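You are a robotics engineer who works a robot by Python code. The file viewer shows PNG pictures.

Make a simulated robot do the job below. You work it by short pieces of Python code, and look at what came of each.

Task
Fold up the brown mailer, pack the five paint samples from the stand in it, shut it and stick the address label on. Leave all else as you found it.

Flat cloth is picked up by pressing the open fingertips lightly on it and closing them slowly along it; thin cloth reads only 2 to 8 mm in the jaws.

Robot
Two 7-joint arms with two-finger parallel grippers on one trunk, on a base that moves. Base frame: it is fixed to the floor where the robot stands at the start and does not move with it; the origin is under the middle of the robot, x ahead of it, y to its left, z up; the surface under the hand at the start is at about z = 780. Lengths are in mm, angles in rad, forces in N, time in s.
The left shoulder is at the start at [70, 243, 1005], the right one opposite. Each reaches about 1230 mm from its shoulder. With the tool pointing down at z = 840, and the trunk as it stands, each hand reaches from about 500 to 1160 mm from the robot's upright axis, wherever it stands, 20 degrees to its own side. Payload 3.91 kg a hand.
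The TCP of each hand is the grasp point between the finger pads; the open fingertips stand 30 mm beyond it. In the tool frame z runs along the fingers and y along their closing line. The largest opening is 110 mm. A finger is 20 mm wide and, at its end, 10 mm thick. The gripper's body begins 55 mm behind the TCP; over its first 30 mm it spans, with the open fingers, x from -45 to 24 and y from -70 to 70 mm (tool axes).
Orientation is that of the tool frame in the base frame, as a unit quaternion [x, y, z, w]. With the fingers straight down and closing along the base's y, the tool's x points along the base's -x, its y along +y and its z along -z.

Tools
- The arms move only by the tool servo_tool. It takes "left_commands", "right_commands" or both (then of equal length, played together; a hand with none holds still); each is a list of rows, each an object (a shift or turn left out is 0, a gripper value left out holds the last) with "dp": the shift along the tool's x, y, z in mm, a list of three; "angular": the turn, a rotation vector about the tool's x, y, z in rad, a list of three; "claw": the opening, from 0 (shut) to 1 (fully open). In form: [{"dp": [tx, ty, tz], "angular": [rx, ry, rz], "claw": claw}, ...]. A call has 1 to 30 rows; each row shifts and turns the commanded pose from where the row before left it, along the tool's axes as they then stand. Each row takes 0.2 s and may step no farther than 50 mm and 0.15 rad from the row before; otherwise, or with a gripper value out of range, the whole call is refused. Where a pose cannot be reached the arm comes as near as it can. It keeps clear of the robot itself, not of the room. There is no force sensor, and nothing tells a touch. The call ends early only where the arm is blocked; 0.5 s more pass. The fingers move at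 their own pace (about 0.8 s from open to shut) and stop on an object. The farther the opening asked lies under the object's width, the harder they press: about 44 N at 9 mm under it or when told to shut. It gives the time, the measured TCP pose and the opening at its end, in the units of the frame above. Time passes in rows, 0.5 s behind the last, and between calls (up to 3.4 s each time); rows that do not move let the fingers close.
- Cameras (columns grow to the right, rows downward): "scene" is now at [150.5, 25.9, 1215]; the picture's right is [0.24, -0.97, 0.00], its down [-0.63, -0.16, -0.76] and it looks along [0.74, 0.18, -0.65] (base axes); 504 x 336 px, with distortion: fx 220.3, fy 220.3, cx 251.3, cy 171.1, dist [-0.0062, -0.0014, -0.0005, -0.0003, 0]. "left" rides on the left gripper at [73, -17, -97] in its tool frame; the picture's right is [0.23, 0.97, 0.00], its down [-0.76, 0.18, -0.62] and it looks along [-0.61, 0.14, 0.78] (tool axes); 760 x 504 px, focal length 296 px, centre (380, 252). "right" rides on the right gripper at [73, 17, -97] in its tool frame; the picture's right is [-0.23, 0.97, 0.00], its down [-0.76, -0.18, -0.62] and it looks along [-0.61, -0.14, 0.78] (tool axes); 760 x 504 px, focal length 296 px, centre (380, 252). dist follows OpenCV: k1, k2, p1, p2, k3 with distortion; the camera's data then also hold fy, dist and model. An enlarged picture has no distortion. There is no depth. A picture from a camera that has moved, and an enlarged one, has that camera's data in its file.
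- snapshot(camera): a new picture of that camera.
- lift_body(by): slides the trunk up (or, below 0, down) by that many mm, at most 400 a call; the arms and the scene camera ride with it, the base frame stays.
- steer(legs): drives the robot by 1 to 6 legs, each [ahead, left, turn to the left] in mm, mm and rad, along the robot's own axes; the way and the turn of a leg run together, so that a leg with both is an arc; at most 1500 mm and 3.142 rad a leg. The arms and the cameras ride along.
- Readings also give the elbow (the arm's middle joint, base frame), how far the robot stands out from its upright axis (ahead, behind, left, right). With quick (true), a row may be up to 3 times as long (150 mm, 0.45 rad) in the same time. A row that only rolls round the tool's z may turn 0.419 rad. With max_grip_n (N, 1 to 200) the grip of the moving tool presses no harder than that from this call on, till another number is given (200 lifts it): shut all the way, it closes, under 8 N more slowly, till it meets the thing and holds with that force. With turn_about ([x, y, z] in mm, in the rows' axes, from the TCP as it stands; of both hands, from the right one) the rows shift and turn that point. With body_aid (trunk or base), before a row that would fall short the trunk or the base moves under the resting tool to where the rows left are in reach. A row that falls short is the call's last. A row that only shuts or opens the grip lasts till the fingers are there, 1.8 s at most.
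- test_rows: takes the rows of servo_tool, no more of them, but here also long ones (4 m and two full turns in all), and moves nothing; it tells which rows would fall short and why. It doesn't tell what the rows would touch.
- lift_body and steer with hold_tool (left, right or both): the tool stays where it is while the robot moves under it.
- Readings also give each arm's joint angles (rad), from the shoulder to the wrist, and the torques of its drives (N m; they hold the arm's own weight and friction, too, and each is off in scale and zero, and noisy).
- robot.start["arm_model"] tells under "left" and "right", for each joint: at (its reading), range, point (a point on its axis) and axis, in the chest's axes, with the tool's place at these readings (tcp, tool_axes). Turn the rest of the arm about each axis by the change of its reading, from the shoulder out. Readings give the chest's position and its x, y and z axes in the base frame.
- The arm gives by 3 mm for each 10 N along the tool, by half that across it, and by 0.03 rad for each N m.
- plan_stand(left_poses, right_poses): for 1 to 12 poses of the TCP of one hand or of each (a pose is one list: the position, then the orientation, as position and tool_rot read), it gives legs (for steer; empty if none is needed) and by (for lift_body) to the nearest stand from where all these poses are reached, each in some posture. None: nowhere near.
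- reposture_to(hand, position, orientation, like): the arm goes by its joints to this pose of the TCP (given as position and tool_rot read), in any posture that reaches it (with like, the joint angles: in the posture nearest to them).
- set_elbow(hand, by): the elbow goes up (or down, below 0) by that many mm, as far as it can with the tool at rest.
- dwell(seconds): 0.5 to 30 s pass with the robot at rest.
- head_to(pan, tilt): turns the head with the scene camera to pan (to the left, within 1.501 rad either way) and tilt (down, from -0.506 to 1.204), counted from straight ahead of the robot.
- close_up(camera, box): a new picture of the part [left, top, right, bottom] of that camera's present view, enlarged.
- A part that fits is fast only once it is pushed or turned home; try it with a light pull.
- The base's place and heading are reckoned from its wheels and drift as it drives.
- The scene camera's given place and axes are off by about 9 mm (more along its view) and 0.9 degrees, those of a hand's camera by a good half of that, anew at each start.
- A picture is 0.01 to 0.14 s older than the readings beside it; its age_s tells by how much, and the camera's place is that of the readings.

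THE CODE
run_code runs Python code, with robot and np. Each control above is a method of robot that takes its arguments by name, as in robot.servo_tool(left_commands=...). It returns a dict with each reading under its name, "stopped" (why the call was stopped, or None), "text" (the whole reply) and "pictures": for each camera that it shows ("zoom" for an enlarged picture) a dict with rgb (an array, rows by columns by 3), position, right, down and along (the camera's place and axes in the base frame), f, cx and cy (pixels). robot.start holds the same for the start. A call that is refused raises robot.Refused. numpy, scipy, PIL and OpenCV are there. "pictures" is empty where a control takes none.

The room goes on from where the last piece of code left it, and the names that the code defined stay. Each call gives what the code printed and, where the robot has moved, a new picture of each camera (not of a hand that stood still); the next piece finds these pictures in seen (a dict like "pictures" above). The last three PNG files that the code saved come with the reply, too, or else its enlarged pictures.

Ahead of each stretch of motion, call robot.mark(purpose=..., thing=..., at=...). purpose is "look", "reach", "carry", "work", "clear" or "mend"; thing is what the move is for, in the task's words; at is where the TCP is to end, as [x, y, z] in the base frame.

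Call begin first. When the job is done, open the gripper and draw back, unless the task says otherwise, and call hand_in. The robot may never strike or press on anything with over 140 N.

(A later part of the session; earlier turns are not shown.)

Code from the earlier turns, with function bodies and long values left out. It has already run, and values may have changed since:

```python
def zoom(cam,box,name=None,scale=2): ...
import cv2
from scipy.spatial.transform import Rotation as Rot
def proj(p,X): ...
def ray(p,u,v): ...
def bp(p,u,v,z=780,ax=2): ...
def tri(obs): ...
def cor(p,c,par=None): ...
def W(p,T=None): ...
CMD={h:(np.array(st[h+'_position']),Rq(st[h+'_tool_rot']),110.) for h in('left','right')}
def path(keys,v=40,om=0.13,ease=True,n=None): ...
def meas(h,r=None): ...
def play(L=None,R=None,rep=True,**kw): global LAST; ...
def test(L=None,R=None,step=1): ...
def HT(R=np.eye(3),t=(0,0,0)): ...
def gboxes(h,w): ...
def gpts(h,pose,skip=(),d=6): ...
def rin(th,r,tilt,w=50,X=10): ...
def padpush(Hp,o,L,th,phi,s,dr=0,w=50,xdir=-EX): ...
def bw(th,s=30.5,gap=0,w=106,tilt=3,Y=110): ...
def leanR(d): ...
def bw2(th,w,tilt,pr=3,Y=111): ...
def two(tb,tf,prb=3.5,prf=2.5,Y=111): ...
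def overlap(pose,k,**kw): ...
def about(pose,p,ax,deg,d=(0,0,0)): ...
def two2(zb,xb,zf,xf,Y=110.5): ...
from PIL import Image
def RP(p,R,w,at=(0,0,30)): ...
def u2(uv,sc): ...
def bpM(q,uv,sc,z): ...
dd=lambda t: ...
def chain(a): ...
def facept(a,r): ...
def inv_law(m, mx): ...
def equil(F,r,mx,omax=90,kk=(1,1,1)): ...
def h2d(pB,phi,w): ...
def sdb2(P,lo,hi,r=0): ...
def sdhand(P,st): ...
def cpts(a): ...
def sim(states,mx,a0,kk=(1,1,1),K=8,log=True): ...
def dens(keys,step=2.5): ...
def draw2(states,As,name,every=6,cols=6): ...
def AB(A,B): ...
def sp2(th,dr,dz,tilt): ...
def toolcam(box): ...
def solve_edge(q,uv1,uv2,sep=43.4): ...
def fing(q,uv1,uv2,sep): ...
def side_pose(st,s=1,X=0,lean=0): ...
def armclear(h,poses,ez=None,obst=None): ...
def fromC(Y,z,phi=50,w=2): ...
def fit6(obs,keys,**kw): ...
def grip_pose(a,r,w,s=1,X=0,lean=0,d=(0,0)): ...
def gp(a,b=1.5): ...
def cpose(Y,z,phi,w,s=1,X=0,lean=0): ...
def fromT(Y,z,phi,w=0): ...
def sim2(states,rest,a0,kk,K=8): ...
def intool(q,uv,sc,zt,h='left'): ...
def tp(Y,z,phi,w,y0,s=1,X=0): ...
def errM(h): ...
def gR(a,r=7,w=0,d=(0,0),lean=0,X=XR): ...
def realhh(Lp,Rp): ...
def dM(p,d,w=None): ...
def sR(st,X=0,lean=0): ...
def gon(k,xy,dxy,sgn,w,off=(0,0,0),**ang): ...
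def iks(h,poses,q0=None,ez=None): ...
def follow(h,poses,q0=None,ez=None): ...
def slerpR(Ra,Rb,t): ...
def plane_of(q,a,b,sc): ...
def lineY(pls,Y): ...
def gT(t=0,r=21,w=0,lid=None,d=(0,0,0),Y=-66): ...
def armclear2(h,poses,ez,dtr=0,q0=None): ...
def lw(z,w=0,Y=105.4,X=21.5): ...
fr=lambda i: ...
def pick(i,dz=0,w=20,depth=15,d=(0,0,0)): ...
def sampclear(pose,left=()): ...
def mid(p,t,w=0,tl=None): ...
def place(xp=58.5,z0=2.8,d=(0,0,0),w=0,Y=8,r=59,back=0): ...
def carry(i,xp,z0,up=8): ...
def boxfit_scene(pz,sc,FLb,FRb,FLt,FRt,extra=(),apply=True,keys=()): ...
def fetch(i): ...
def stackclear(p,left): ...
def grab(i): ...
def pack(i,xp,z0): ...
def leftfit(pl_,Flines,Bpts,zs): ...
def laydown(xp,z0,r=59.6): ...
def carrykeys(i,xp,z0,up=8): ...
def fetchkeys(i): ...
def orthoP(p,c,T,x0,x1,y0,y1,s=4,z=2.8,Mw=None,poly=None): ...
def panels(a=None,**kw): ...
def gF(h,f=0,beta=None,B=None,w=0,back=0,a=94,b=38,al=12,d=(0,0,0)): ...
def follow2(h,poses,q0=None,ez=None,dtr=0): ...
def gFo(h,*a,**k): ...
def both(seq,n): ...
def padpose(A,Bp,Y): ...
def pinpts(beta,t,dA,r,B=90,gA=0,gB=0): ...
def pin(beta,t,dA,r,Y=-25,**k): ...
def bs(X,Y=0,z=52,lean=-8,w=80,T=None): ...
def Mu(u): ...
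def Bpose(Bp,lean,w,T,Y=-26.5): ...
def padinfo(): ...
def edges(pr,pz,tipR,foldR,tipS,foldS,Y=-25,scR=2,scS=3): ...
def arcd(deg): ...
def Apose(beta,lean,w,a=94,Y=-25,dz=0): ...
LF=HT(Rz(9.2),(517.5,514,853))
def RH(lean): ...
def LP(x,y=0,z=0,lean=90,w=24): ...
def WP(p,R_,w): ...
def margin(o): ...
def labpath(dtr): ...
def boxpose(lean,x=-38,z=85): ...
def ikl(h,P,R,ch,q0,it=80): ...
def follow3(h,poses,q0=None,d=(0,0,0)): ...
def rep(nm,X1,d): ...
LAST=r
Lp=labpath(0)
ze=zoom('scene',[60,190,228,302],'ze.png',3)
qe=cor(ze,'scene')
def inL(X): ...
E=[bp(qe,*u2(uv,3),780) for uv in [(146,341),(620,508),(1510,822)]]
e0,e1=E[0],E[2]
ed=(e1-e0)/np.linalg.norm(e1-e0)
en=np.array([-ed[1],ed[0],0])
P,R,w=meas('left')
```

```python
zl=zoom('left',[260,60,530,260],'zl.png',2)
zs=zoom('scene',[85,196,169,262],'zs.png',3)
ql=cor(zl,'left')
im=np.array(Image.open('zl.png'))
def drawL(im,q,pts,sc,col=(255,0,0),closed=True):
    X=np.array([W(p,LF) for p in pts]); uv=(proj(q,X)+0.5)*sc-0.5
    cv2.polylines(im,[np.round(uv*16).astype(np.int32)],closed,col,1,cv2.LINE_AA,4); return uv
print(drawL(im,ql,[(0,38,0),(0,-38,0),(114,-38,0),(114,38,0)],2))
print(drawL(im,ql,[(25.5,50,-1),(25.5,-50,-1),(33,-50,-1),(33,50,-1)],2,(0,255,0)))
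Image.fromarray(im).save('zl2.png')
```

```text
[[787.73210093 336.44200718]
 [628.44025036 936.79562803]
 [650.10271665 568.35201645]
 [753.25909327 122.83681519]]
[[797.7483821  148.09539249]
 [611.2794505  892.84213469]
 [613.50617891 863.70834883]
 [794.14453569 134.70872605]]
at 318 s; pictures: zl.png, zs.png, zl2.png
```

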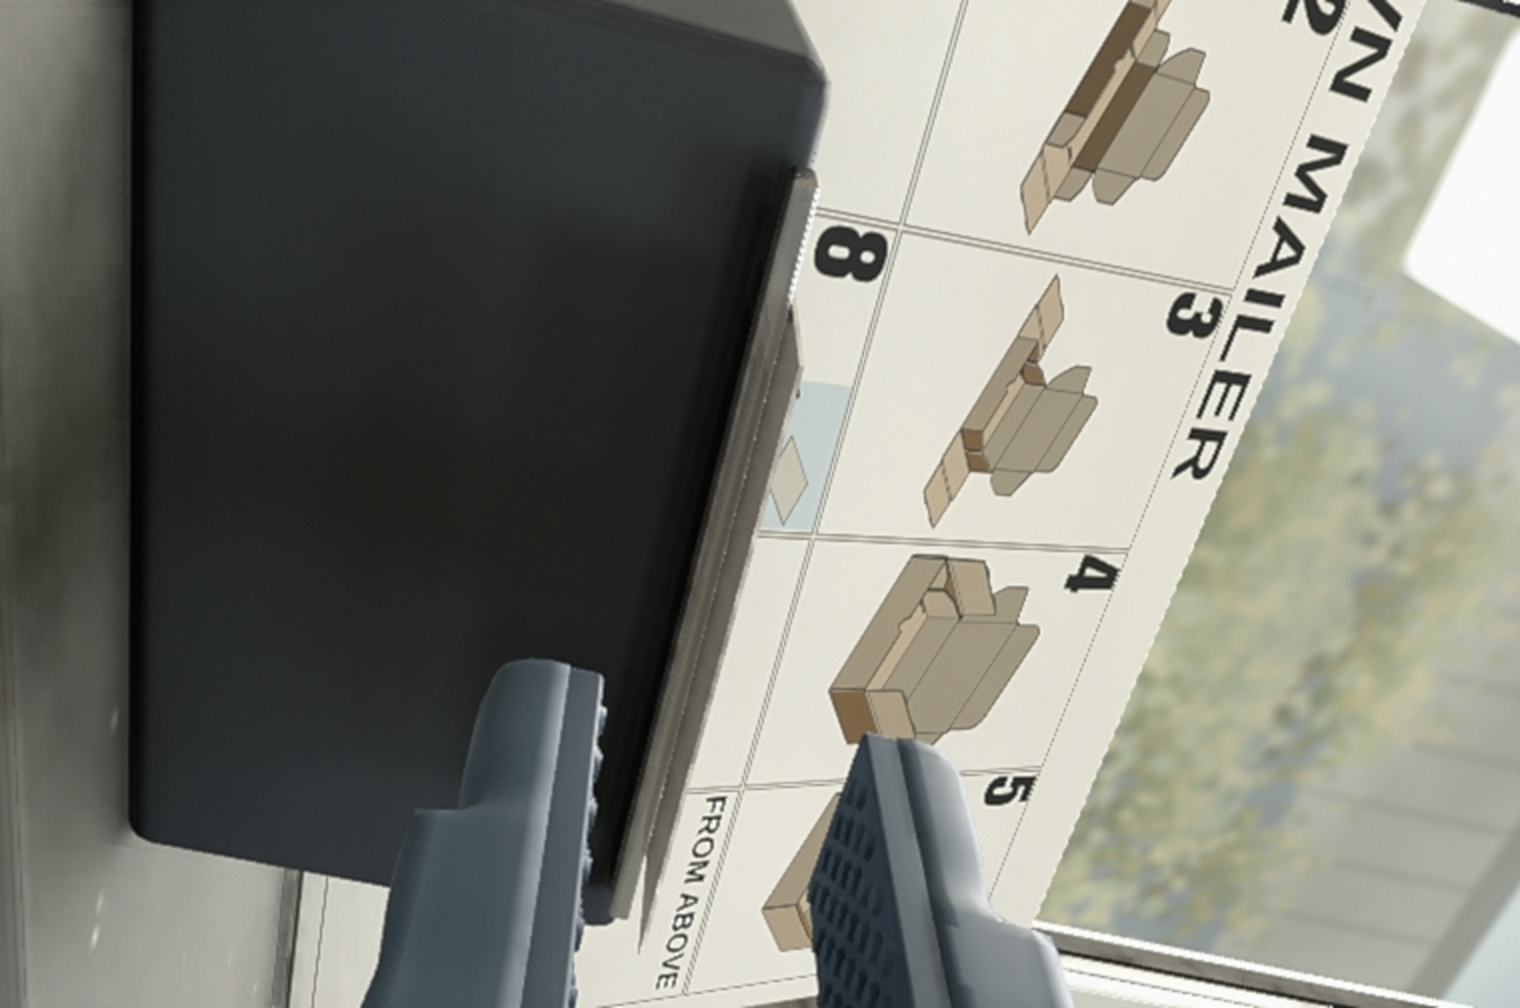

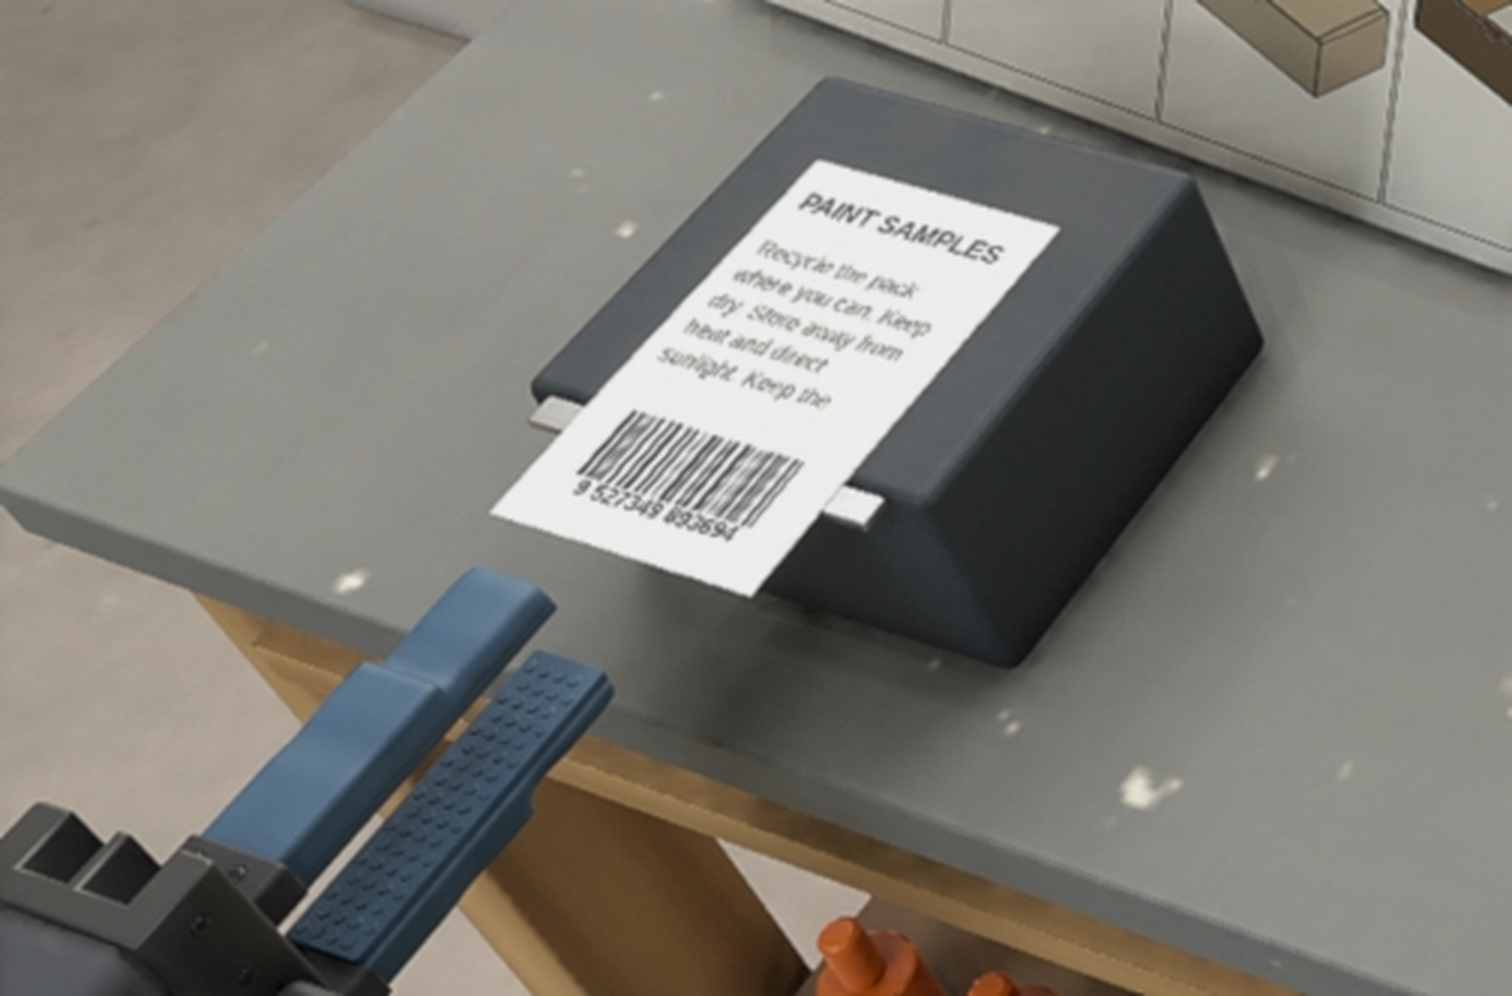

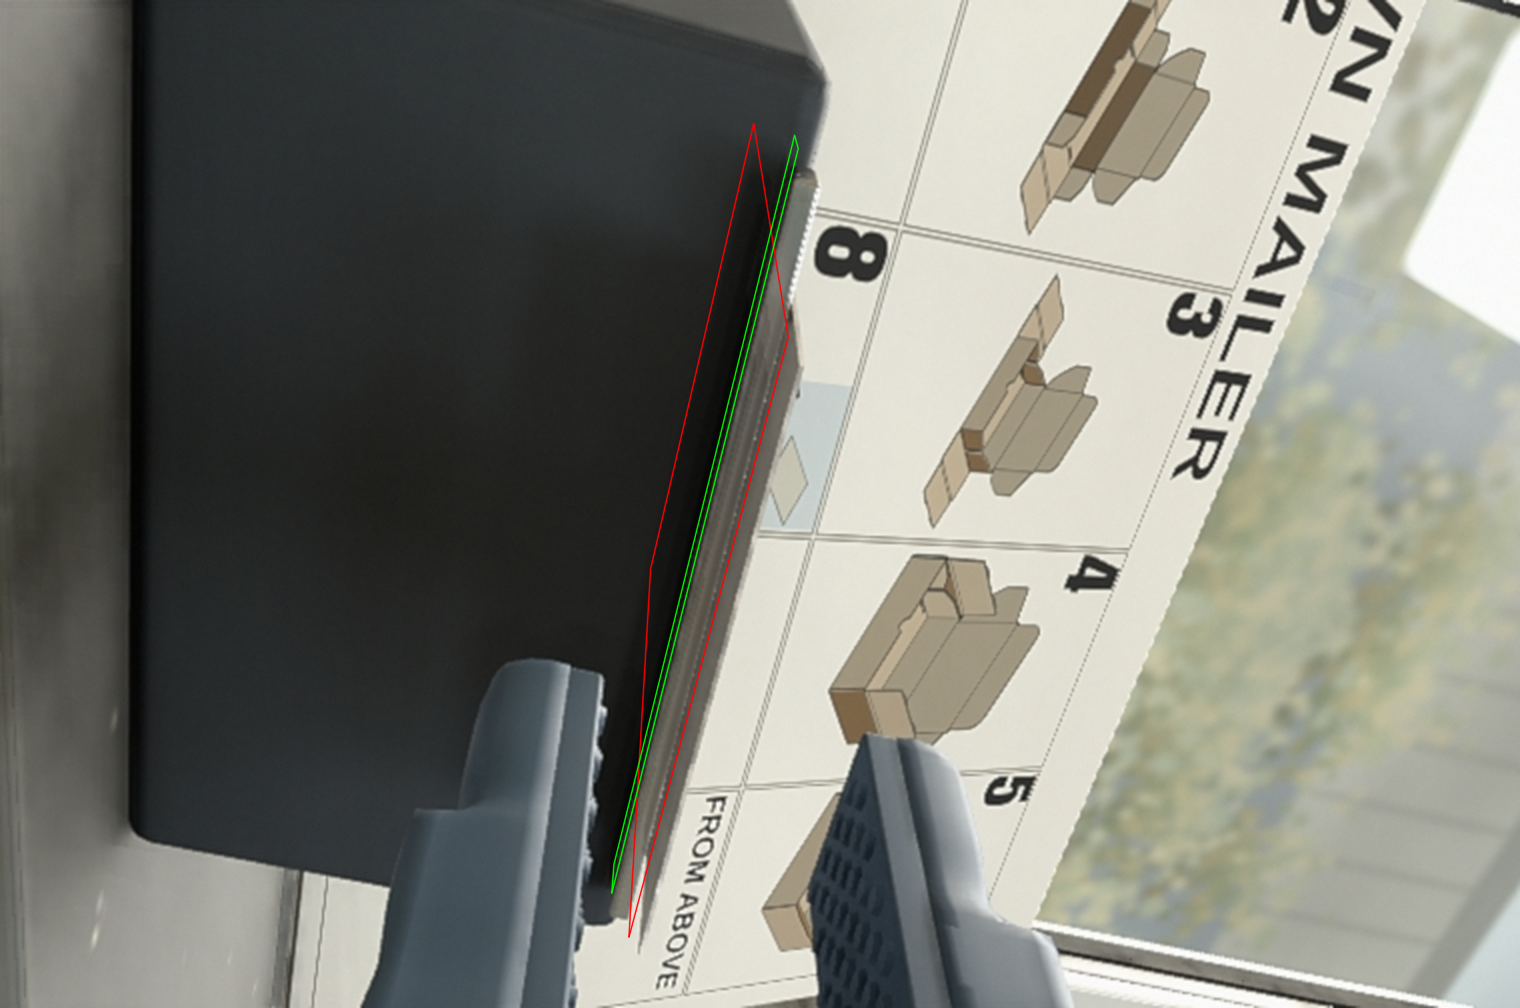

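```python
qs=cor(zs,'scene')
pts={}
for nm,a,b in [('FL',(490,515),(803,367)),('FR',(753,597),(639,953)),('barL',(529,418),(818,183)),('barR',(869,520),(627,920))]:
    X,res=tri([(qs,*u2(a,3)),(ql,*u2(b,2))]); pts[nm]=X; print(nm,inL(X).round(1),np.round(res,1))
for nm,uv in [('FL',(490,515)),('FR',(753,597)),('BR',(1060,228)),('BL',(816,159))]:
    print(nm,inL(bp(qs,*u2(uv,3),855)).round(1))
P,R,w=meas('left')
# fingertip corners seen in scene picture
for c in [(10,12.35,30),(-10,12.35,30),(10,-12.35,30),(-10,-12.35,30)]:
    X=P+R@np.array(c); print(c,inL(X).round(1),((proj(qs,X)+0.5)*3-0.5).round(),((proj(ql,X)+0.5)*2-0.5).round())
```

```text
FL [-0.9 35.8  2.1] [0. 0.]
FR [ -0.9 -39.7   1.6] [0.2 0.2]
barL [24.6 47.6  2.1] [0.2 0.2]
barR [ 24.  -52.8   2.4] [0.4 0.4]
FL [-0.8 36.   2. ]
FR [ -1.2 -40.2   2. ]
BR [113.3 -39.8   2. ]
BL [114.3  36.9   2. ]
(10, 12.35, 30) [-21.1  10.9  13.8] [491. 584.] [858. 712.]
(-10, 12.35, 30) [-21.1  -9.1  13.6] [562. 607.] [801. 873.]
(10, -12.35, 30) [-21.1  11.  -10.9] [534. 643.] [614. 657.]
(-10, -12.35, 30) [-21.1  -9.  -11.1] [604. 665.] [575. 826.]
at 318 s; pictures: none, as the robot has not moved
```

```python
LF=LF@HT(np.eye(3),(-0.9,-2.0,2.0))
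offL=np.array([0.9,0.9,1.3])
def LPc(x,y=0,z=0,lean=90,w=0): return LP(x-offL[0],y-offL[1],z-offL[2],lean,w)
g=LPc(20,w=16)
Lg=path([CMD['left'],g],v=22)
print(len(Lg))
robot.mark(purpose='reach',thing='address label',at=g[0].tolist())
play(L=Lg+[(g[0],g[1],0.)])
P,R,w=meas('left'); print('tipL',inL(P+30*R[:,2]).round(1),w)
zl=zoom('left',[260,60,530,260],'zl.png',2)
zs=zoom('scene',[85,196,169,262],'zs.png',3)
```

```text
2
left tipM [-158.8  668.7   75.9] err(M) [0.7 0.3 2. ] rot [ 0.  -0.4  0.4] w 0.1 elbow [ 106.  614. 1289.] q [ 1.04  1.54 -2.21  1.98 -1.41 -1.22  1.11]
right tipM [-56.5 -24.4 379.9] err(M) [1.5 2.9 3.6] rot [-0.1 -0.1  0.1] w 62.3 elbow [ 719. -598. 1579.] q [ 2.17  0.61 -2.17  2.18 -1.67  1.05 -0.11]
tipL [19.7 -0.3  0.9] 0.1
at 319 s; pictures: scene, left, zl.png, zs.png
```

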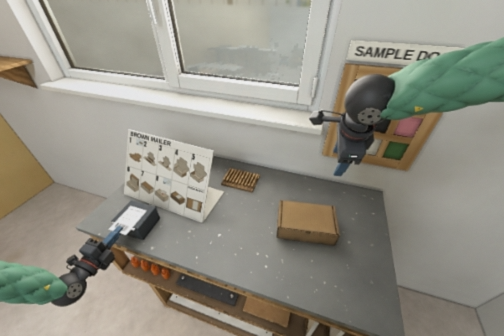

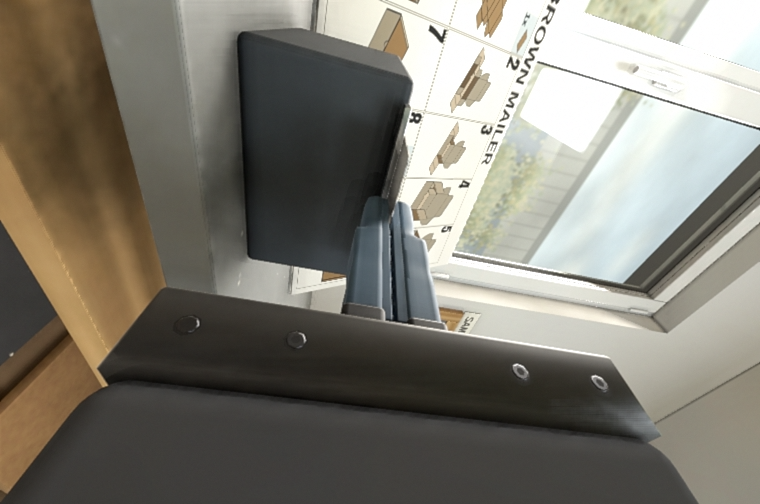

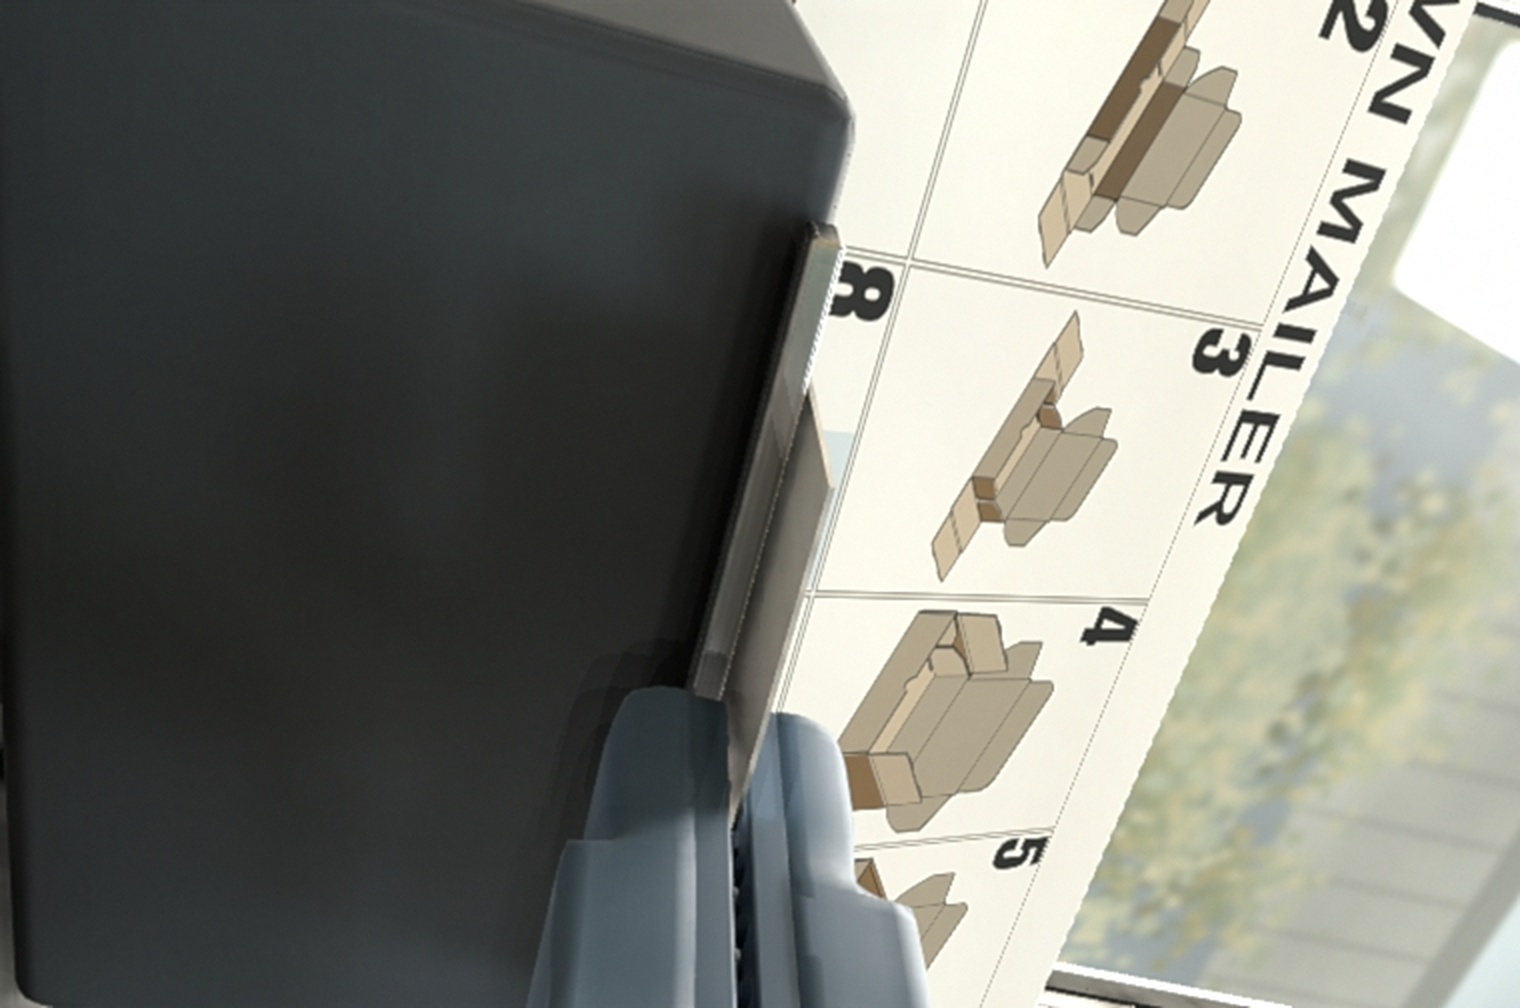

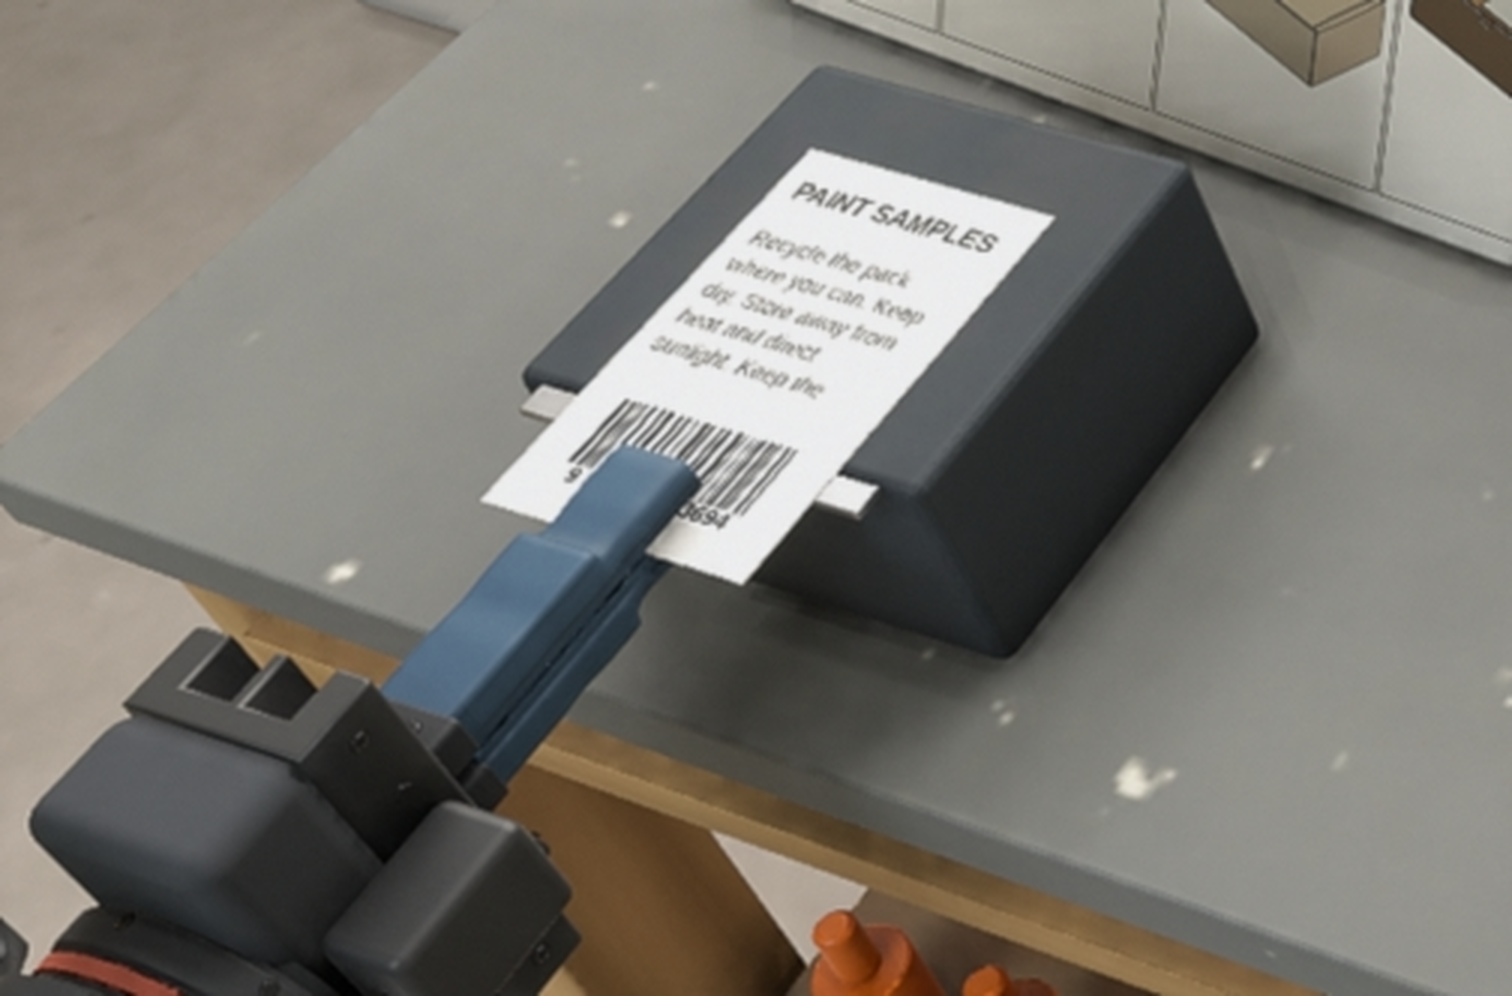

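```python
offL=np.array([0.6,0.6,1.8])
k0=CMD['left']
k1=LPc(20.3,-0.3,5,80); k2=LPc(22,-0.3,15,70)
Lq=path([k0,k1,k2],v=5,om=0.09)
print(len(Lq)); test(L=Lq)
robot.mark(purpose='work',thing='address label',at=LPc(34,0,58,62)[0].tolist())
play(L=Lq)
P,R,w=meas('left'); print('tipL',inL(P+30*R[:,2]).round(1),w)
zl=zoom('left',[260,60,530,260],'zl.png',2)
zs=zoom('scene',[85,196,169,262],'zs.png',3)
```

```text
7
n 7 step 1 every row is in reach
left tipM [-156.9  670.    90.9] err(M) [0.3 1.8 2.5] rot [ 0.5 -0.5  0.4] w 0.1 elbow [  36.  600. 1338.] q [ 1.09  1.69 -2.1   2.11 -1.14 -0.74  0.9 ]
right tipM [-56.5 -24.4 379.7] err(M) [1.6 2.9 3.4] rot [-0.1 -0.1  0.1] w 62.3 elbow [ 720. -596. 1581.] q [ 2.16  0.6  -2.18  2.18 -1.68  1.04 -0.11]
tipL [21.5  1.2 15.9] 0.1
at 321 s; pictures: scene, left, zl.png, zs.png
```

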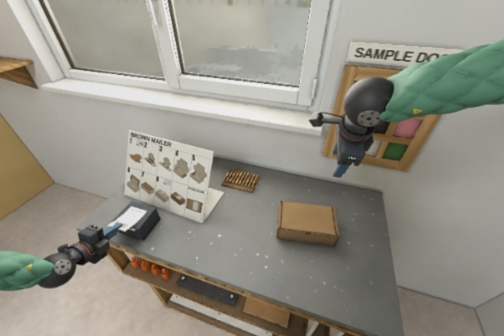

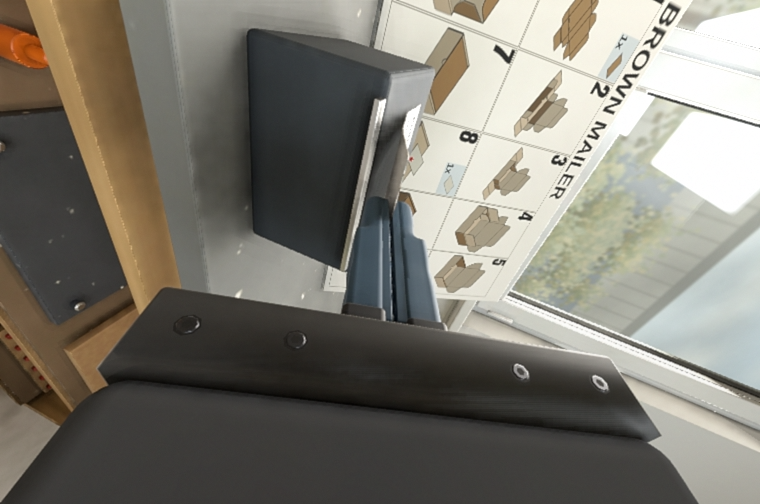

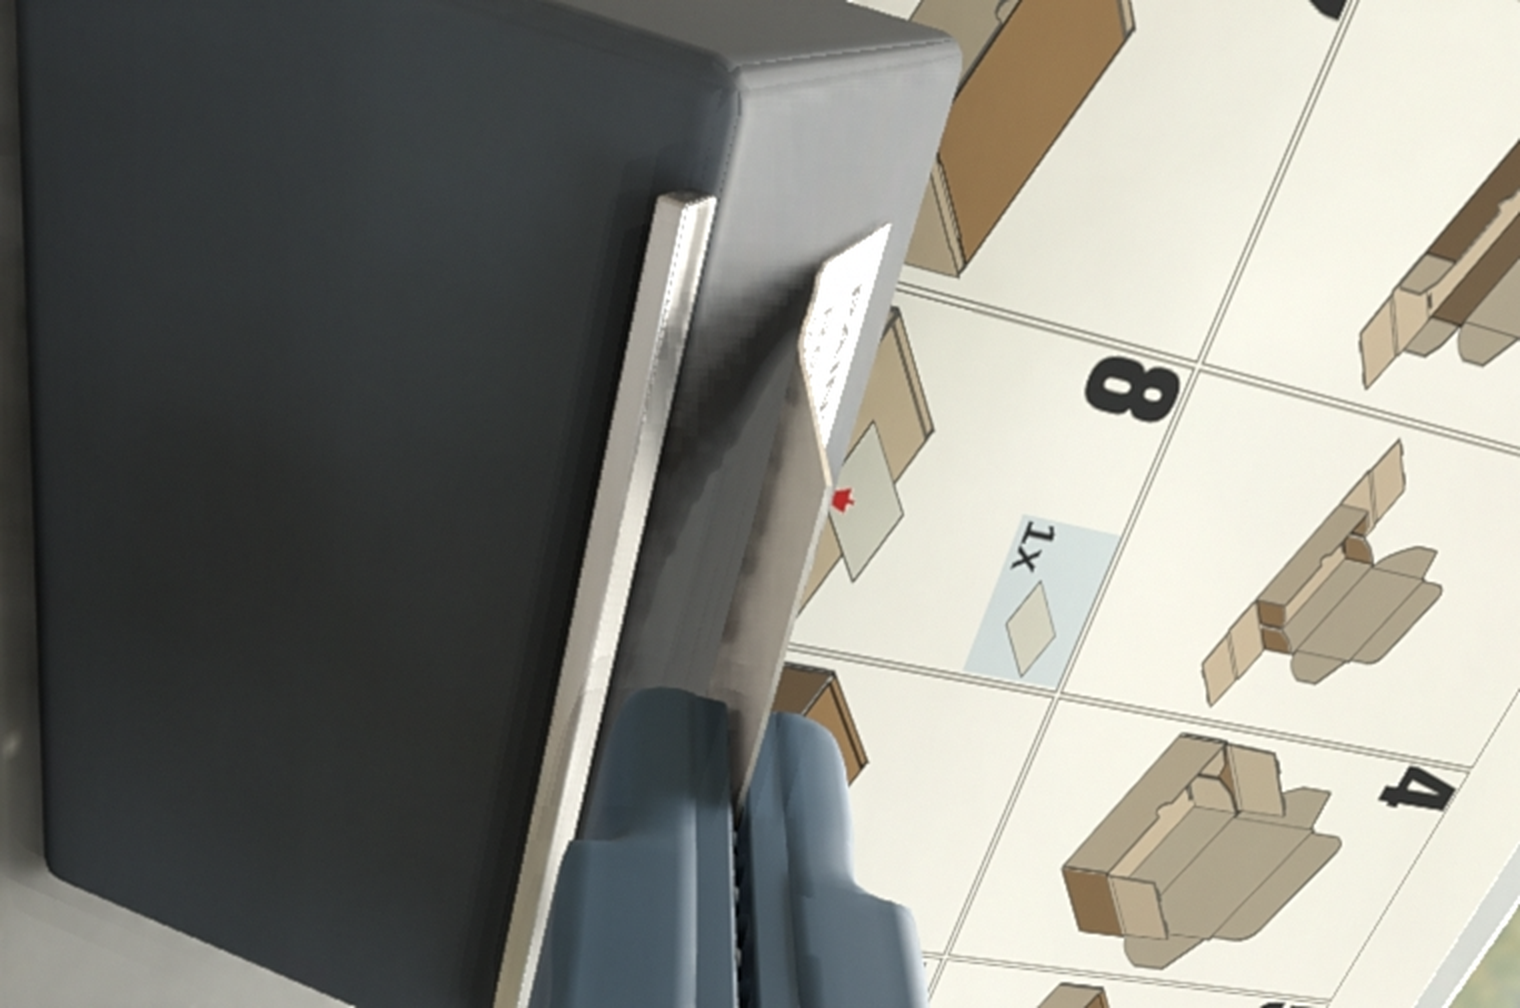

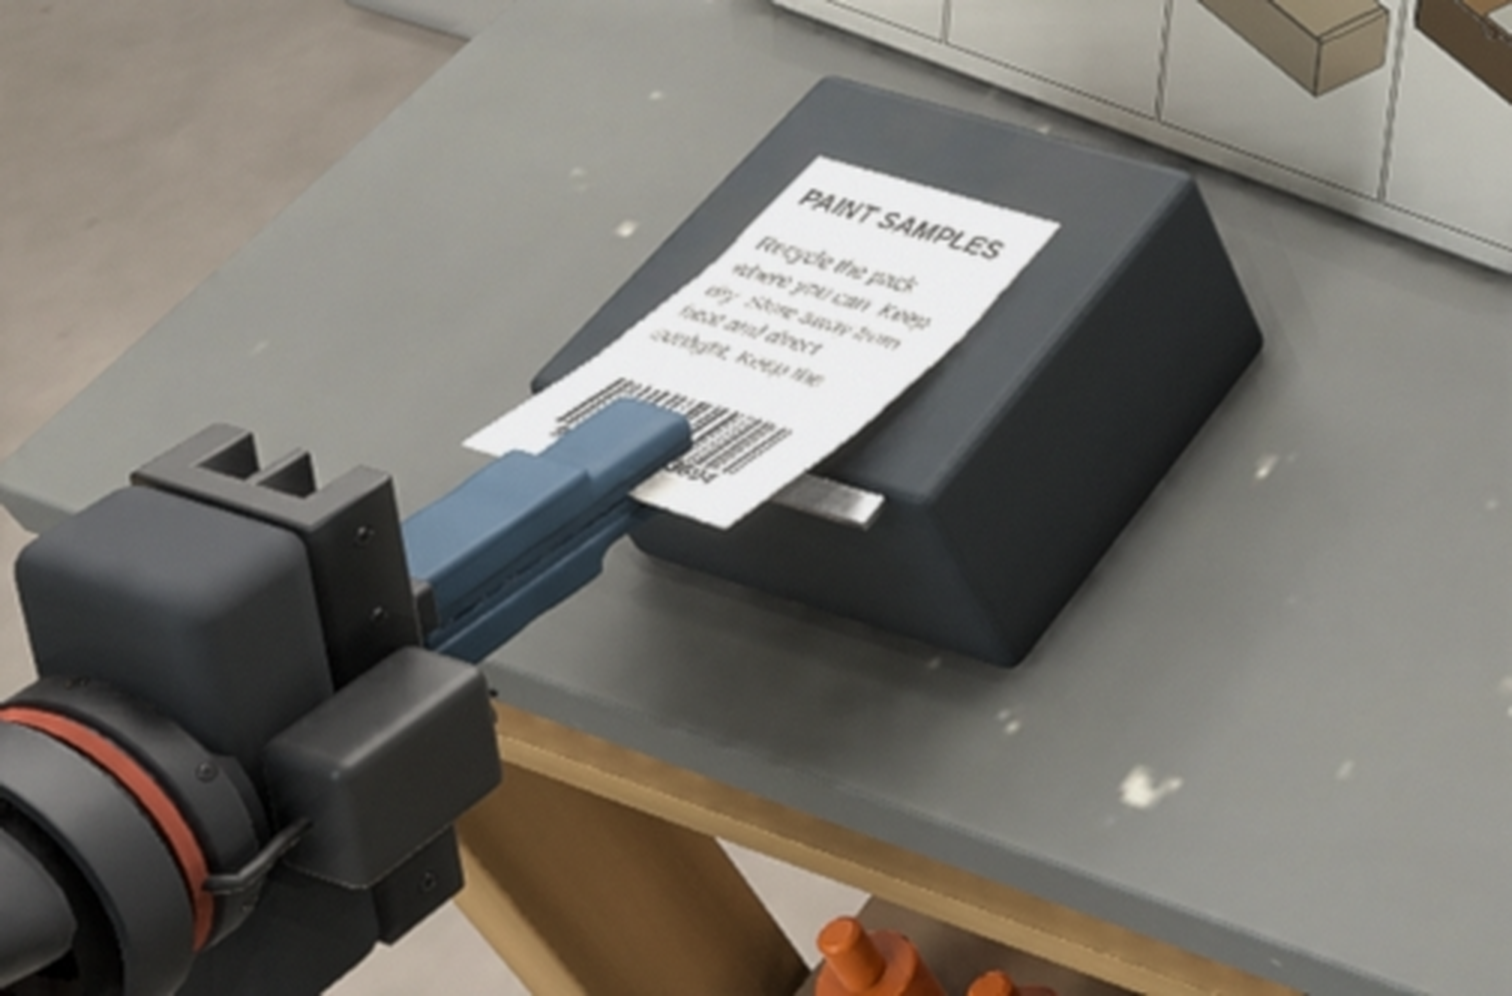

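```python
offL=np.array([0.3,1.2,2.3])
Lq=path([CMD['left'],LPc(26.5,-0.3,29,66),LPc(32,-0.3,42,64),LPc(37,-0.3,56,64),LPc(39,-0.3,76,66)],v=11,om=0.09)
print(len(Lq)); test(L=Lq)
robot.mark(purpose='work',thing='address label',at=Lq[-1][0].tolist())
play(L=Lq)
P,R,w=meas('left'); print('tipL',inL(P+30*R[:,2]).round(1),w)
zl=zoom('left',[260,60,530,260],'zl.png',2)
zs=zoom('scene',[85,186,169,252],'zs.png',3)
```

```text
7
n 7 step 1 every row is in reach
left tipM [-139.5  663.7  151.3] err(M) [ 0.7 -1.2  2.4] rot [-0.  -0.3  0.1] w 0.1 elbow [  -0.  587. 1361.] q [ 1.11  1.78 -1.96  2.2  -0.9  -0.55  0.7 ]
right tipM [-56.5 -24.4 379.8] err(M) [1.5 2.9 3.5] rot [-0.1 -0.1  0.1] w 62.3 elbow [ 722. -592. 1580.] q [ 2.16  0.6  -2.18  2.18 -1.68  1.04 -0.11]
tipL [39.6 -2.5 76.3] 0.1
at 322 s; pictures: scene, left, zl.png, zs.png
```

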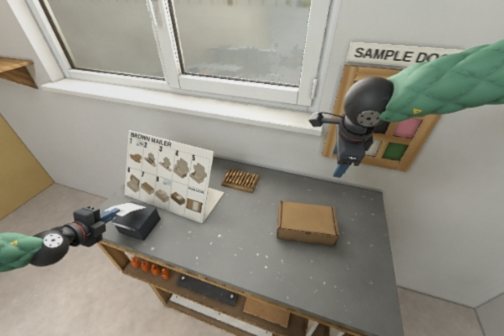

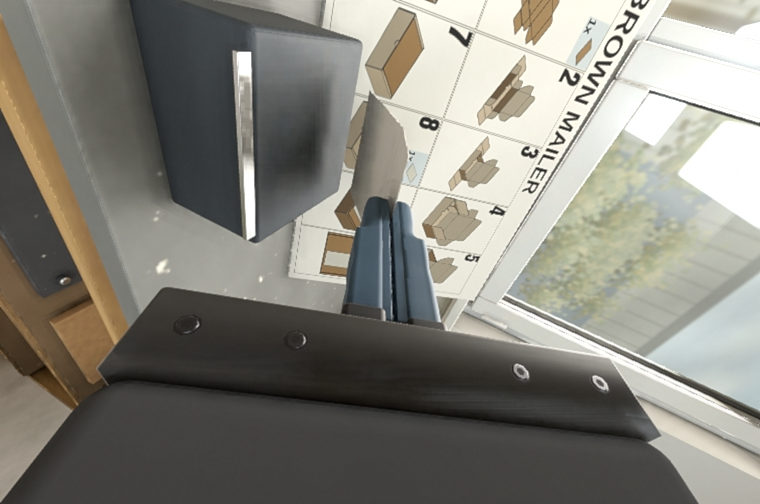

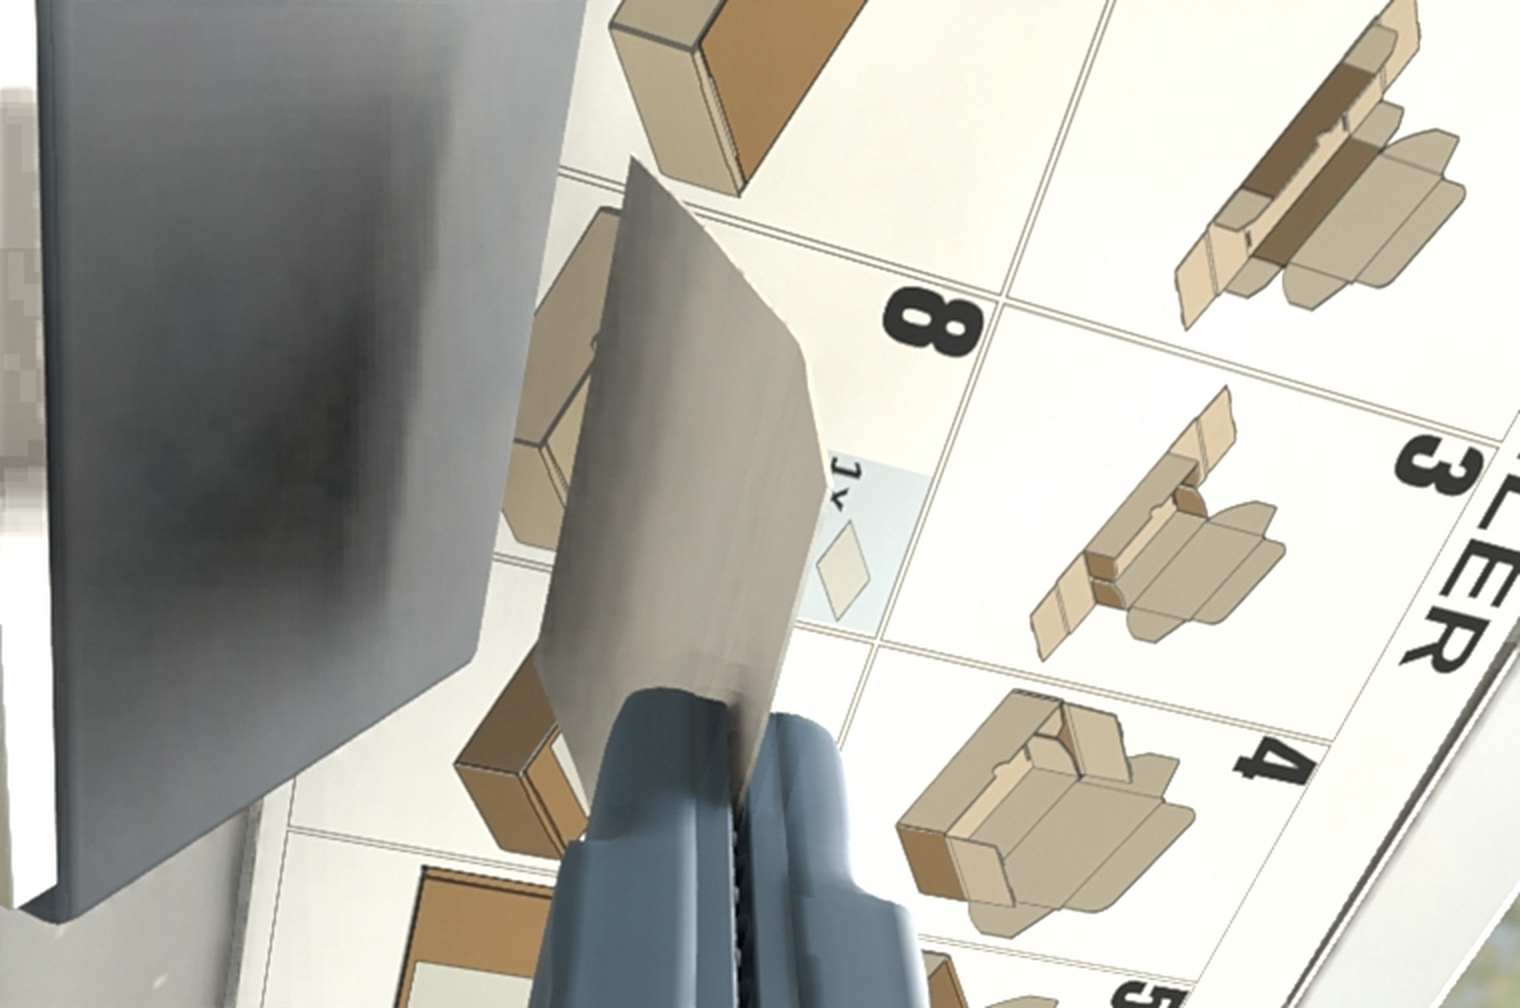

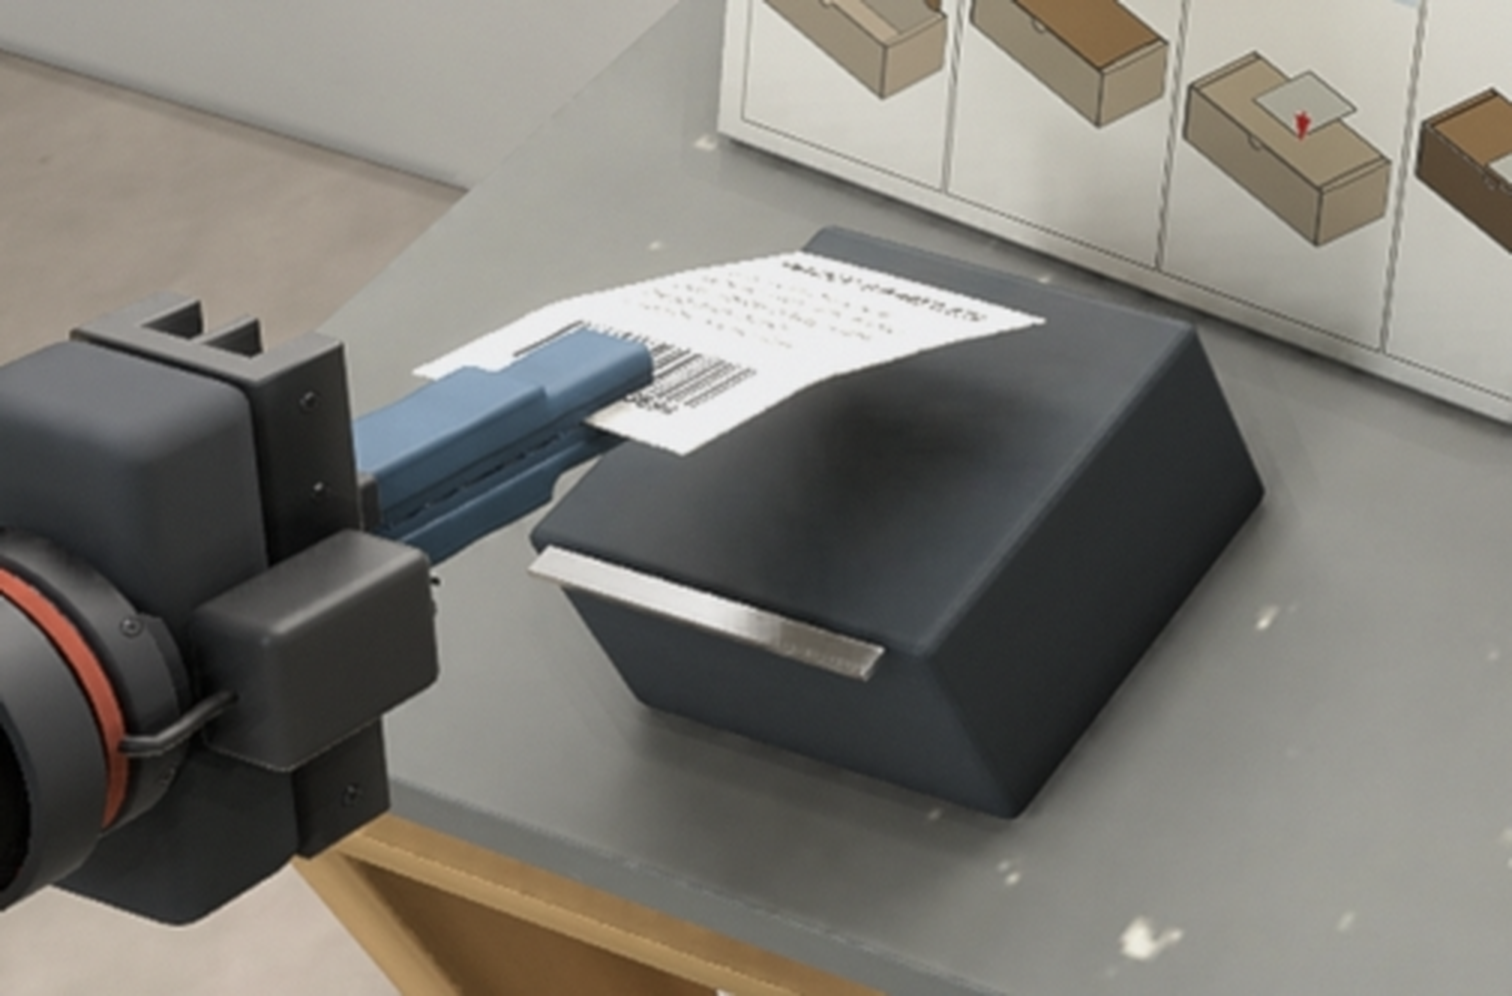

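```python
qs=cor(zs,'scene'); ql=cor(zl,'left'); P,R,w=meas('left')
LT={}
for nm,a,b in [('farL',(797,251),(632,154)),('farR',(1047,321),(535,660)),('frontL',(413,373),(828,488)),('kinkL',(560,299),(803,352)),('k2L',(680,269),(735,262))]:
    X,res=tri([(qs,*u2(a,3)),(ql,*u2(b,2))]); LT[nm]=(X-P)@R; print(nm,'tool',LT[nm].round(1),'L',inL(X).round(1),np.round(res,1))
# left-camera only: intersect with side planes x=+-38
for nm,b,xx in [('farL',(632,154),38.3),('farR',(535,660),-37.7),('frontL',(828,488),38.3),('kinkL',(803,352),38.3),('k2L',(735,262),38.3)]:
    o=(ql['position']-P)@R; d=ray(ql,*u2(b,2))@R; print(nm,(o+d*(xx-o[0])/d[0]).round(1))
print(LAST['text'])
```

```text
farL tool [ 38.3 -19.1 122.1] L [116.2  36.   21.8] [0.8 0.8]
farR tool [-37.9 -19.8 121.9] L [115.9 -40.2  21.2] [0.2 0.2]
frontL tool [39.3 -0.5 11.4] L [22.3 36.8 83.3] [0.3 0.3]
kinkL tool [38.2  0.3 50.4] L [58.3 35.8 68.4] [0.6 0.6]
k2L tool [36.9 -6.  83.6] L [86.2 34.5 49.3] [0.1 0.1]
farL [ 38.3 -19.8 119.9]
farR [-37.7 -20.  121.3]
frontL [38.3 -0.3 13.8]
kinkL [38.3 -0.4 48.9]
k2L [38.3 -6.6 76.8]
t: 322.4
left_position: [529.3, 511.3, 943.3]
left_tool_rot: [0.542, 0.638, 0.417, 0.354]
left_width: 0.1
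left_joint angles: [1.114, 1.782, -1.955, 2.203, -0.897, -0.55, 0.698]
left_joint torques: [7.93, 13.55, 6.59, 6.27, -0.62, -0.47, 0.11]
left_elbow: [-0.3, 586.8, 1361.4]
right_position: [831.9, -118.7, 1188.0]
right_tool_rot: [0.59, 0.788, 0.139, 0.105]
right_width: 62.3
right_joint angles: [2.161, 0.604, -2.178, 2.176, -1.681, 1.044, -0.108]
right_joint torques: [26.41, -6.32, 12.91, 1.79, -1.03, 0.32, -0.75]
right_elbow: [721.5, -592.4, 1580.4]
left joints allow a turn about the tool's z of: [3.84, -2.967]
trunk travel left (down, up): [-781.0, 159.0]
robot x, y, heading: [161.1, -171.6, 0.199]
stands out: [720.0, 270.0, 866.0, 614.0]
chest position: [166.0, -168.9, 1338.3]
chest axes: [[0.9803, 0.1977, -0.0059], [-0.1977, 0.9803, -0.003], [0.0052, 0.0041, 1.0]]
head pan, tilt: [0.246, 0.7]
at 322 s; pictures: none, as the robot has not moved
```

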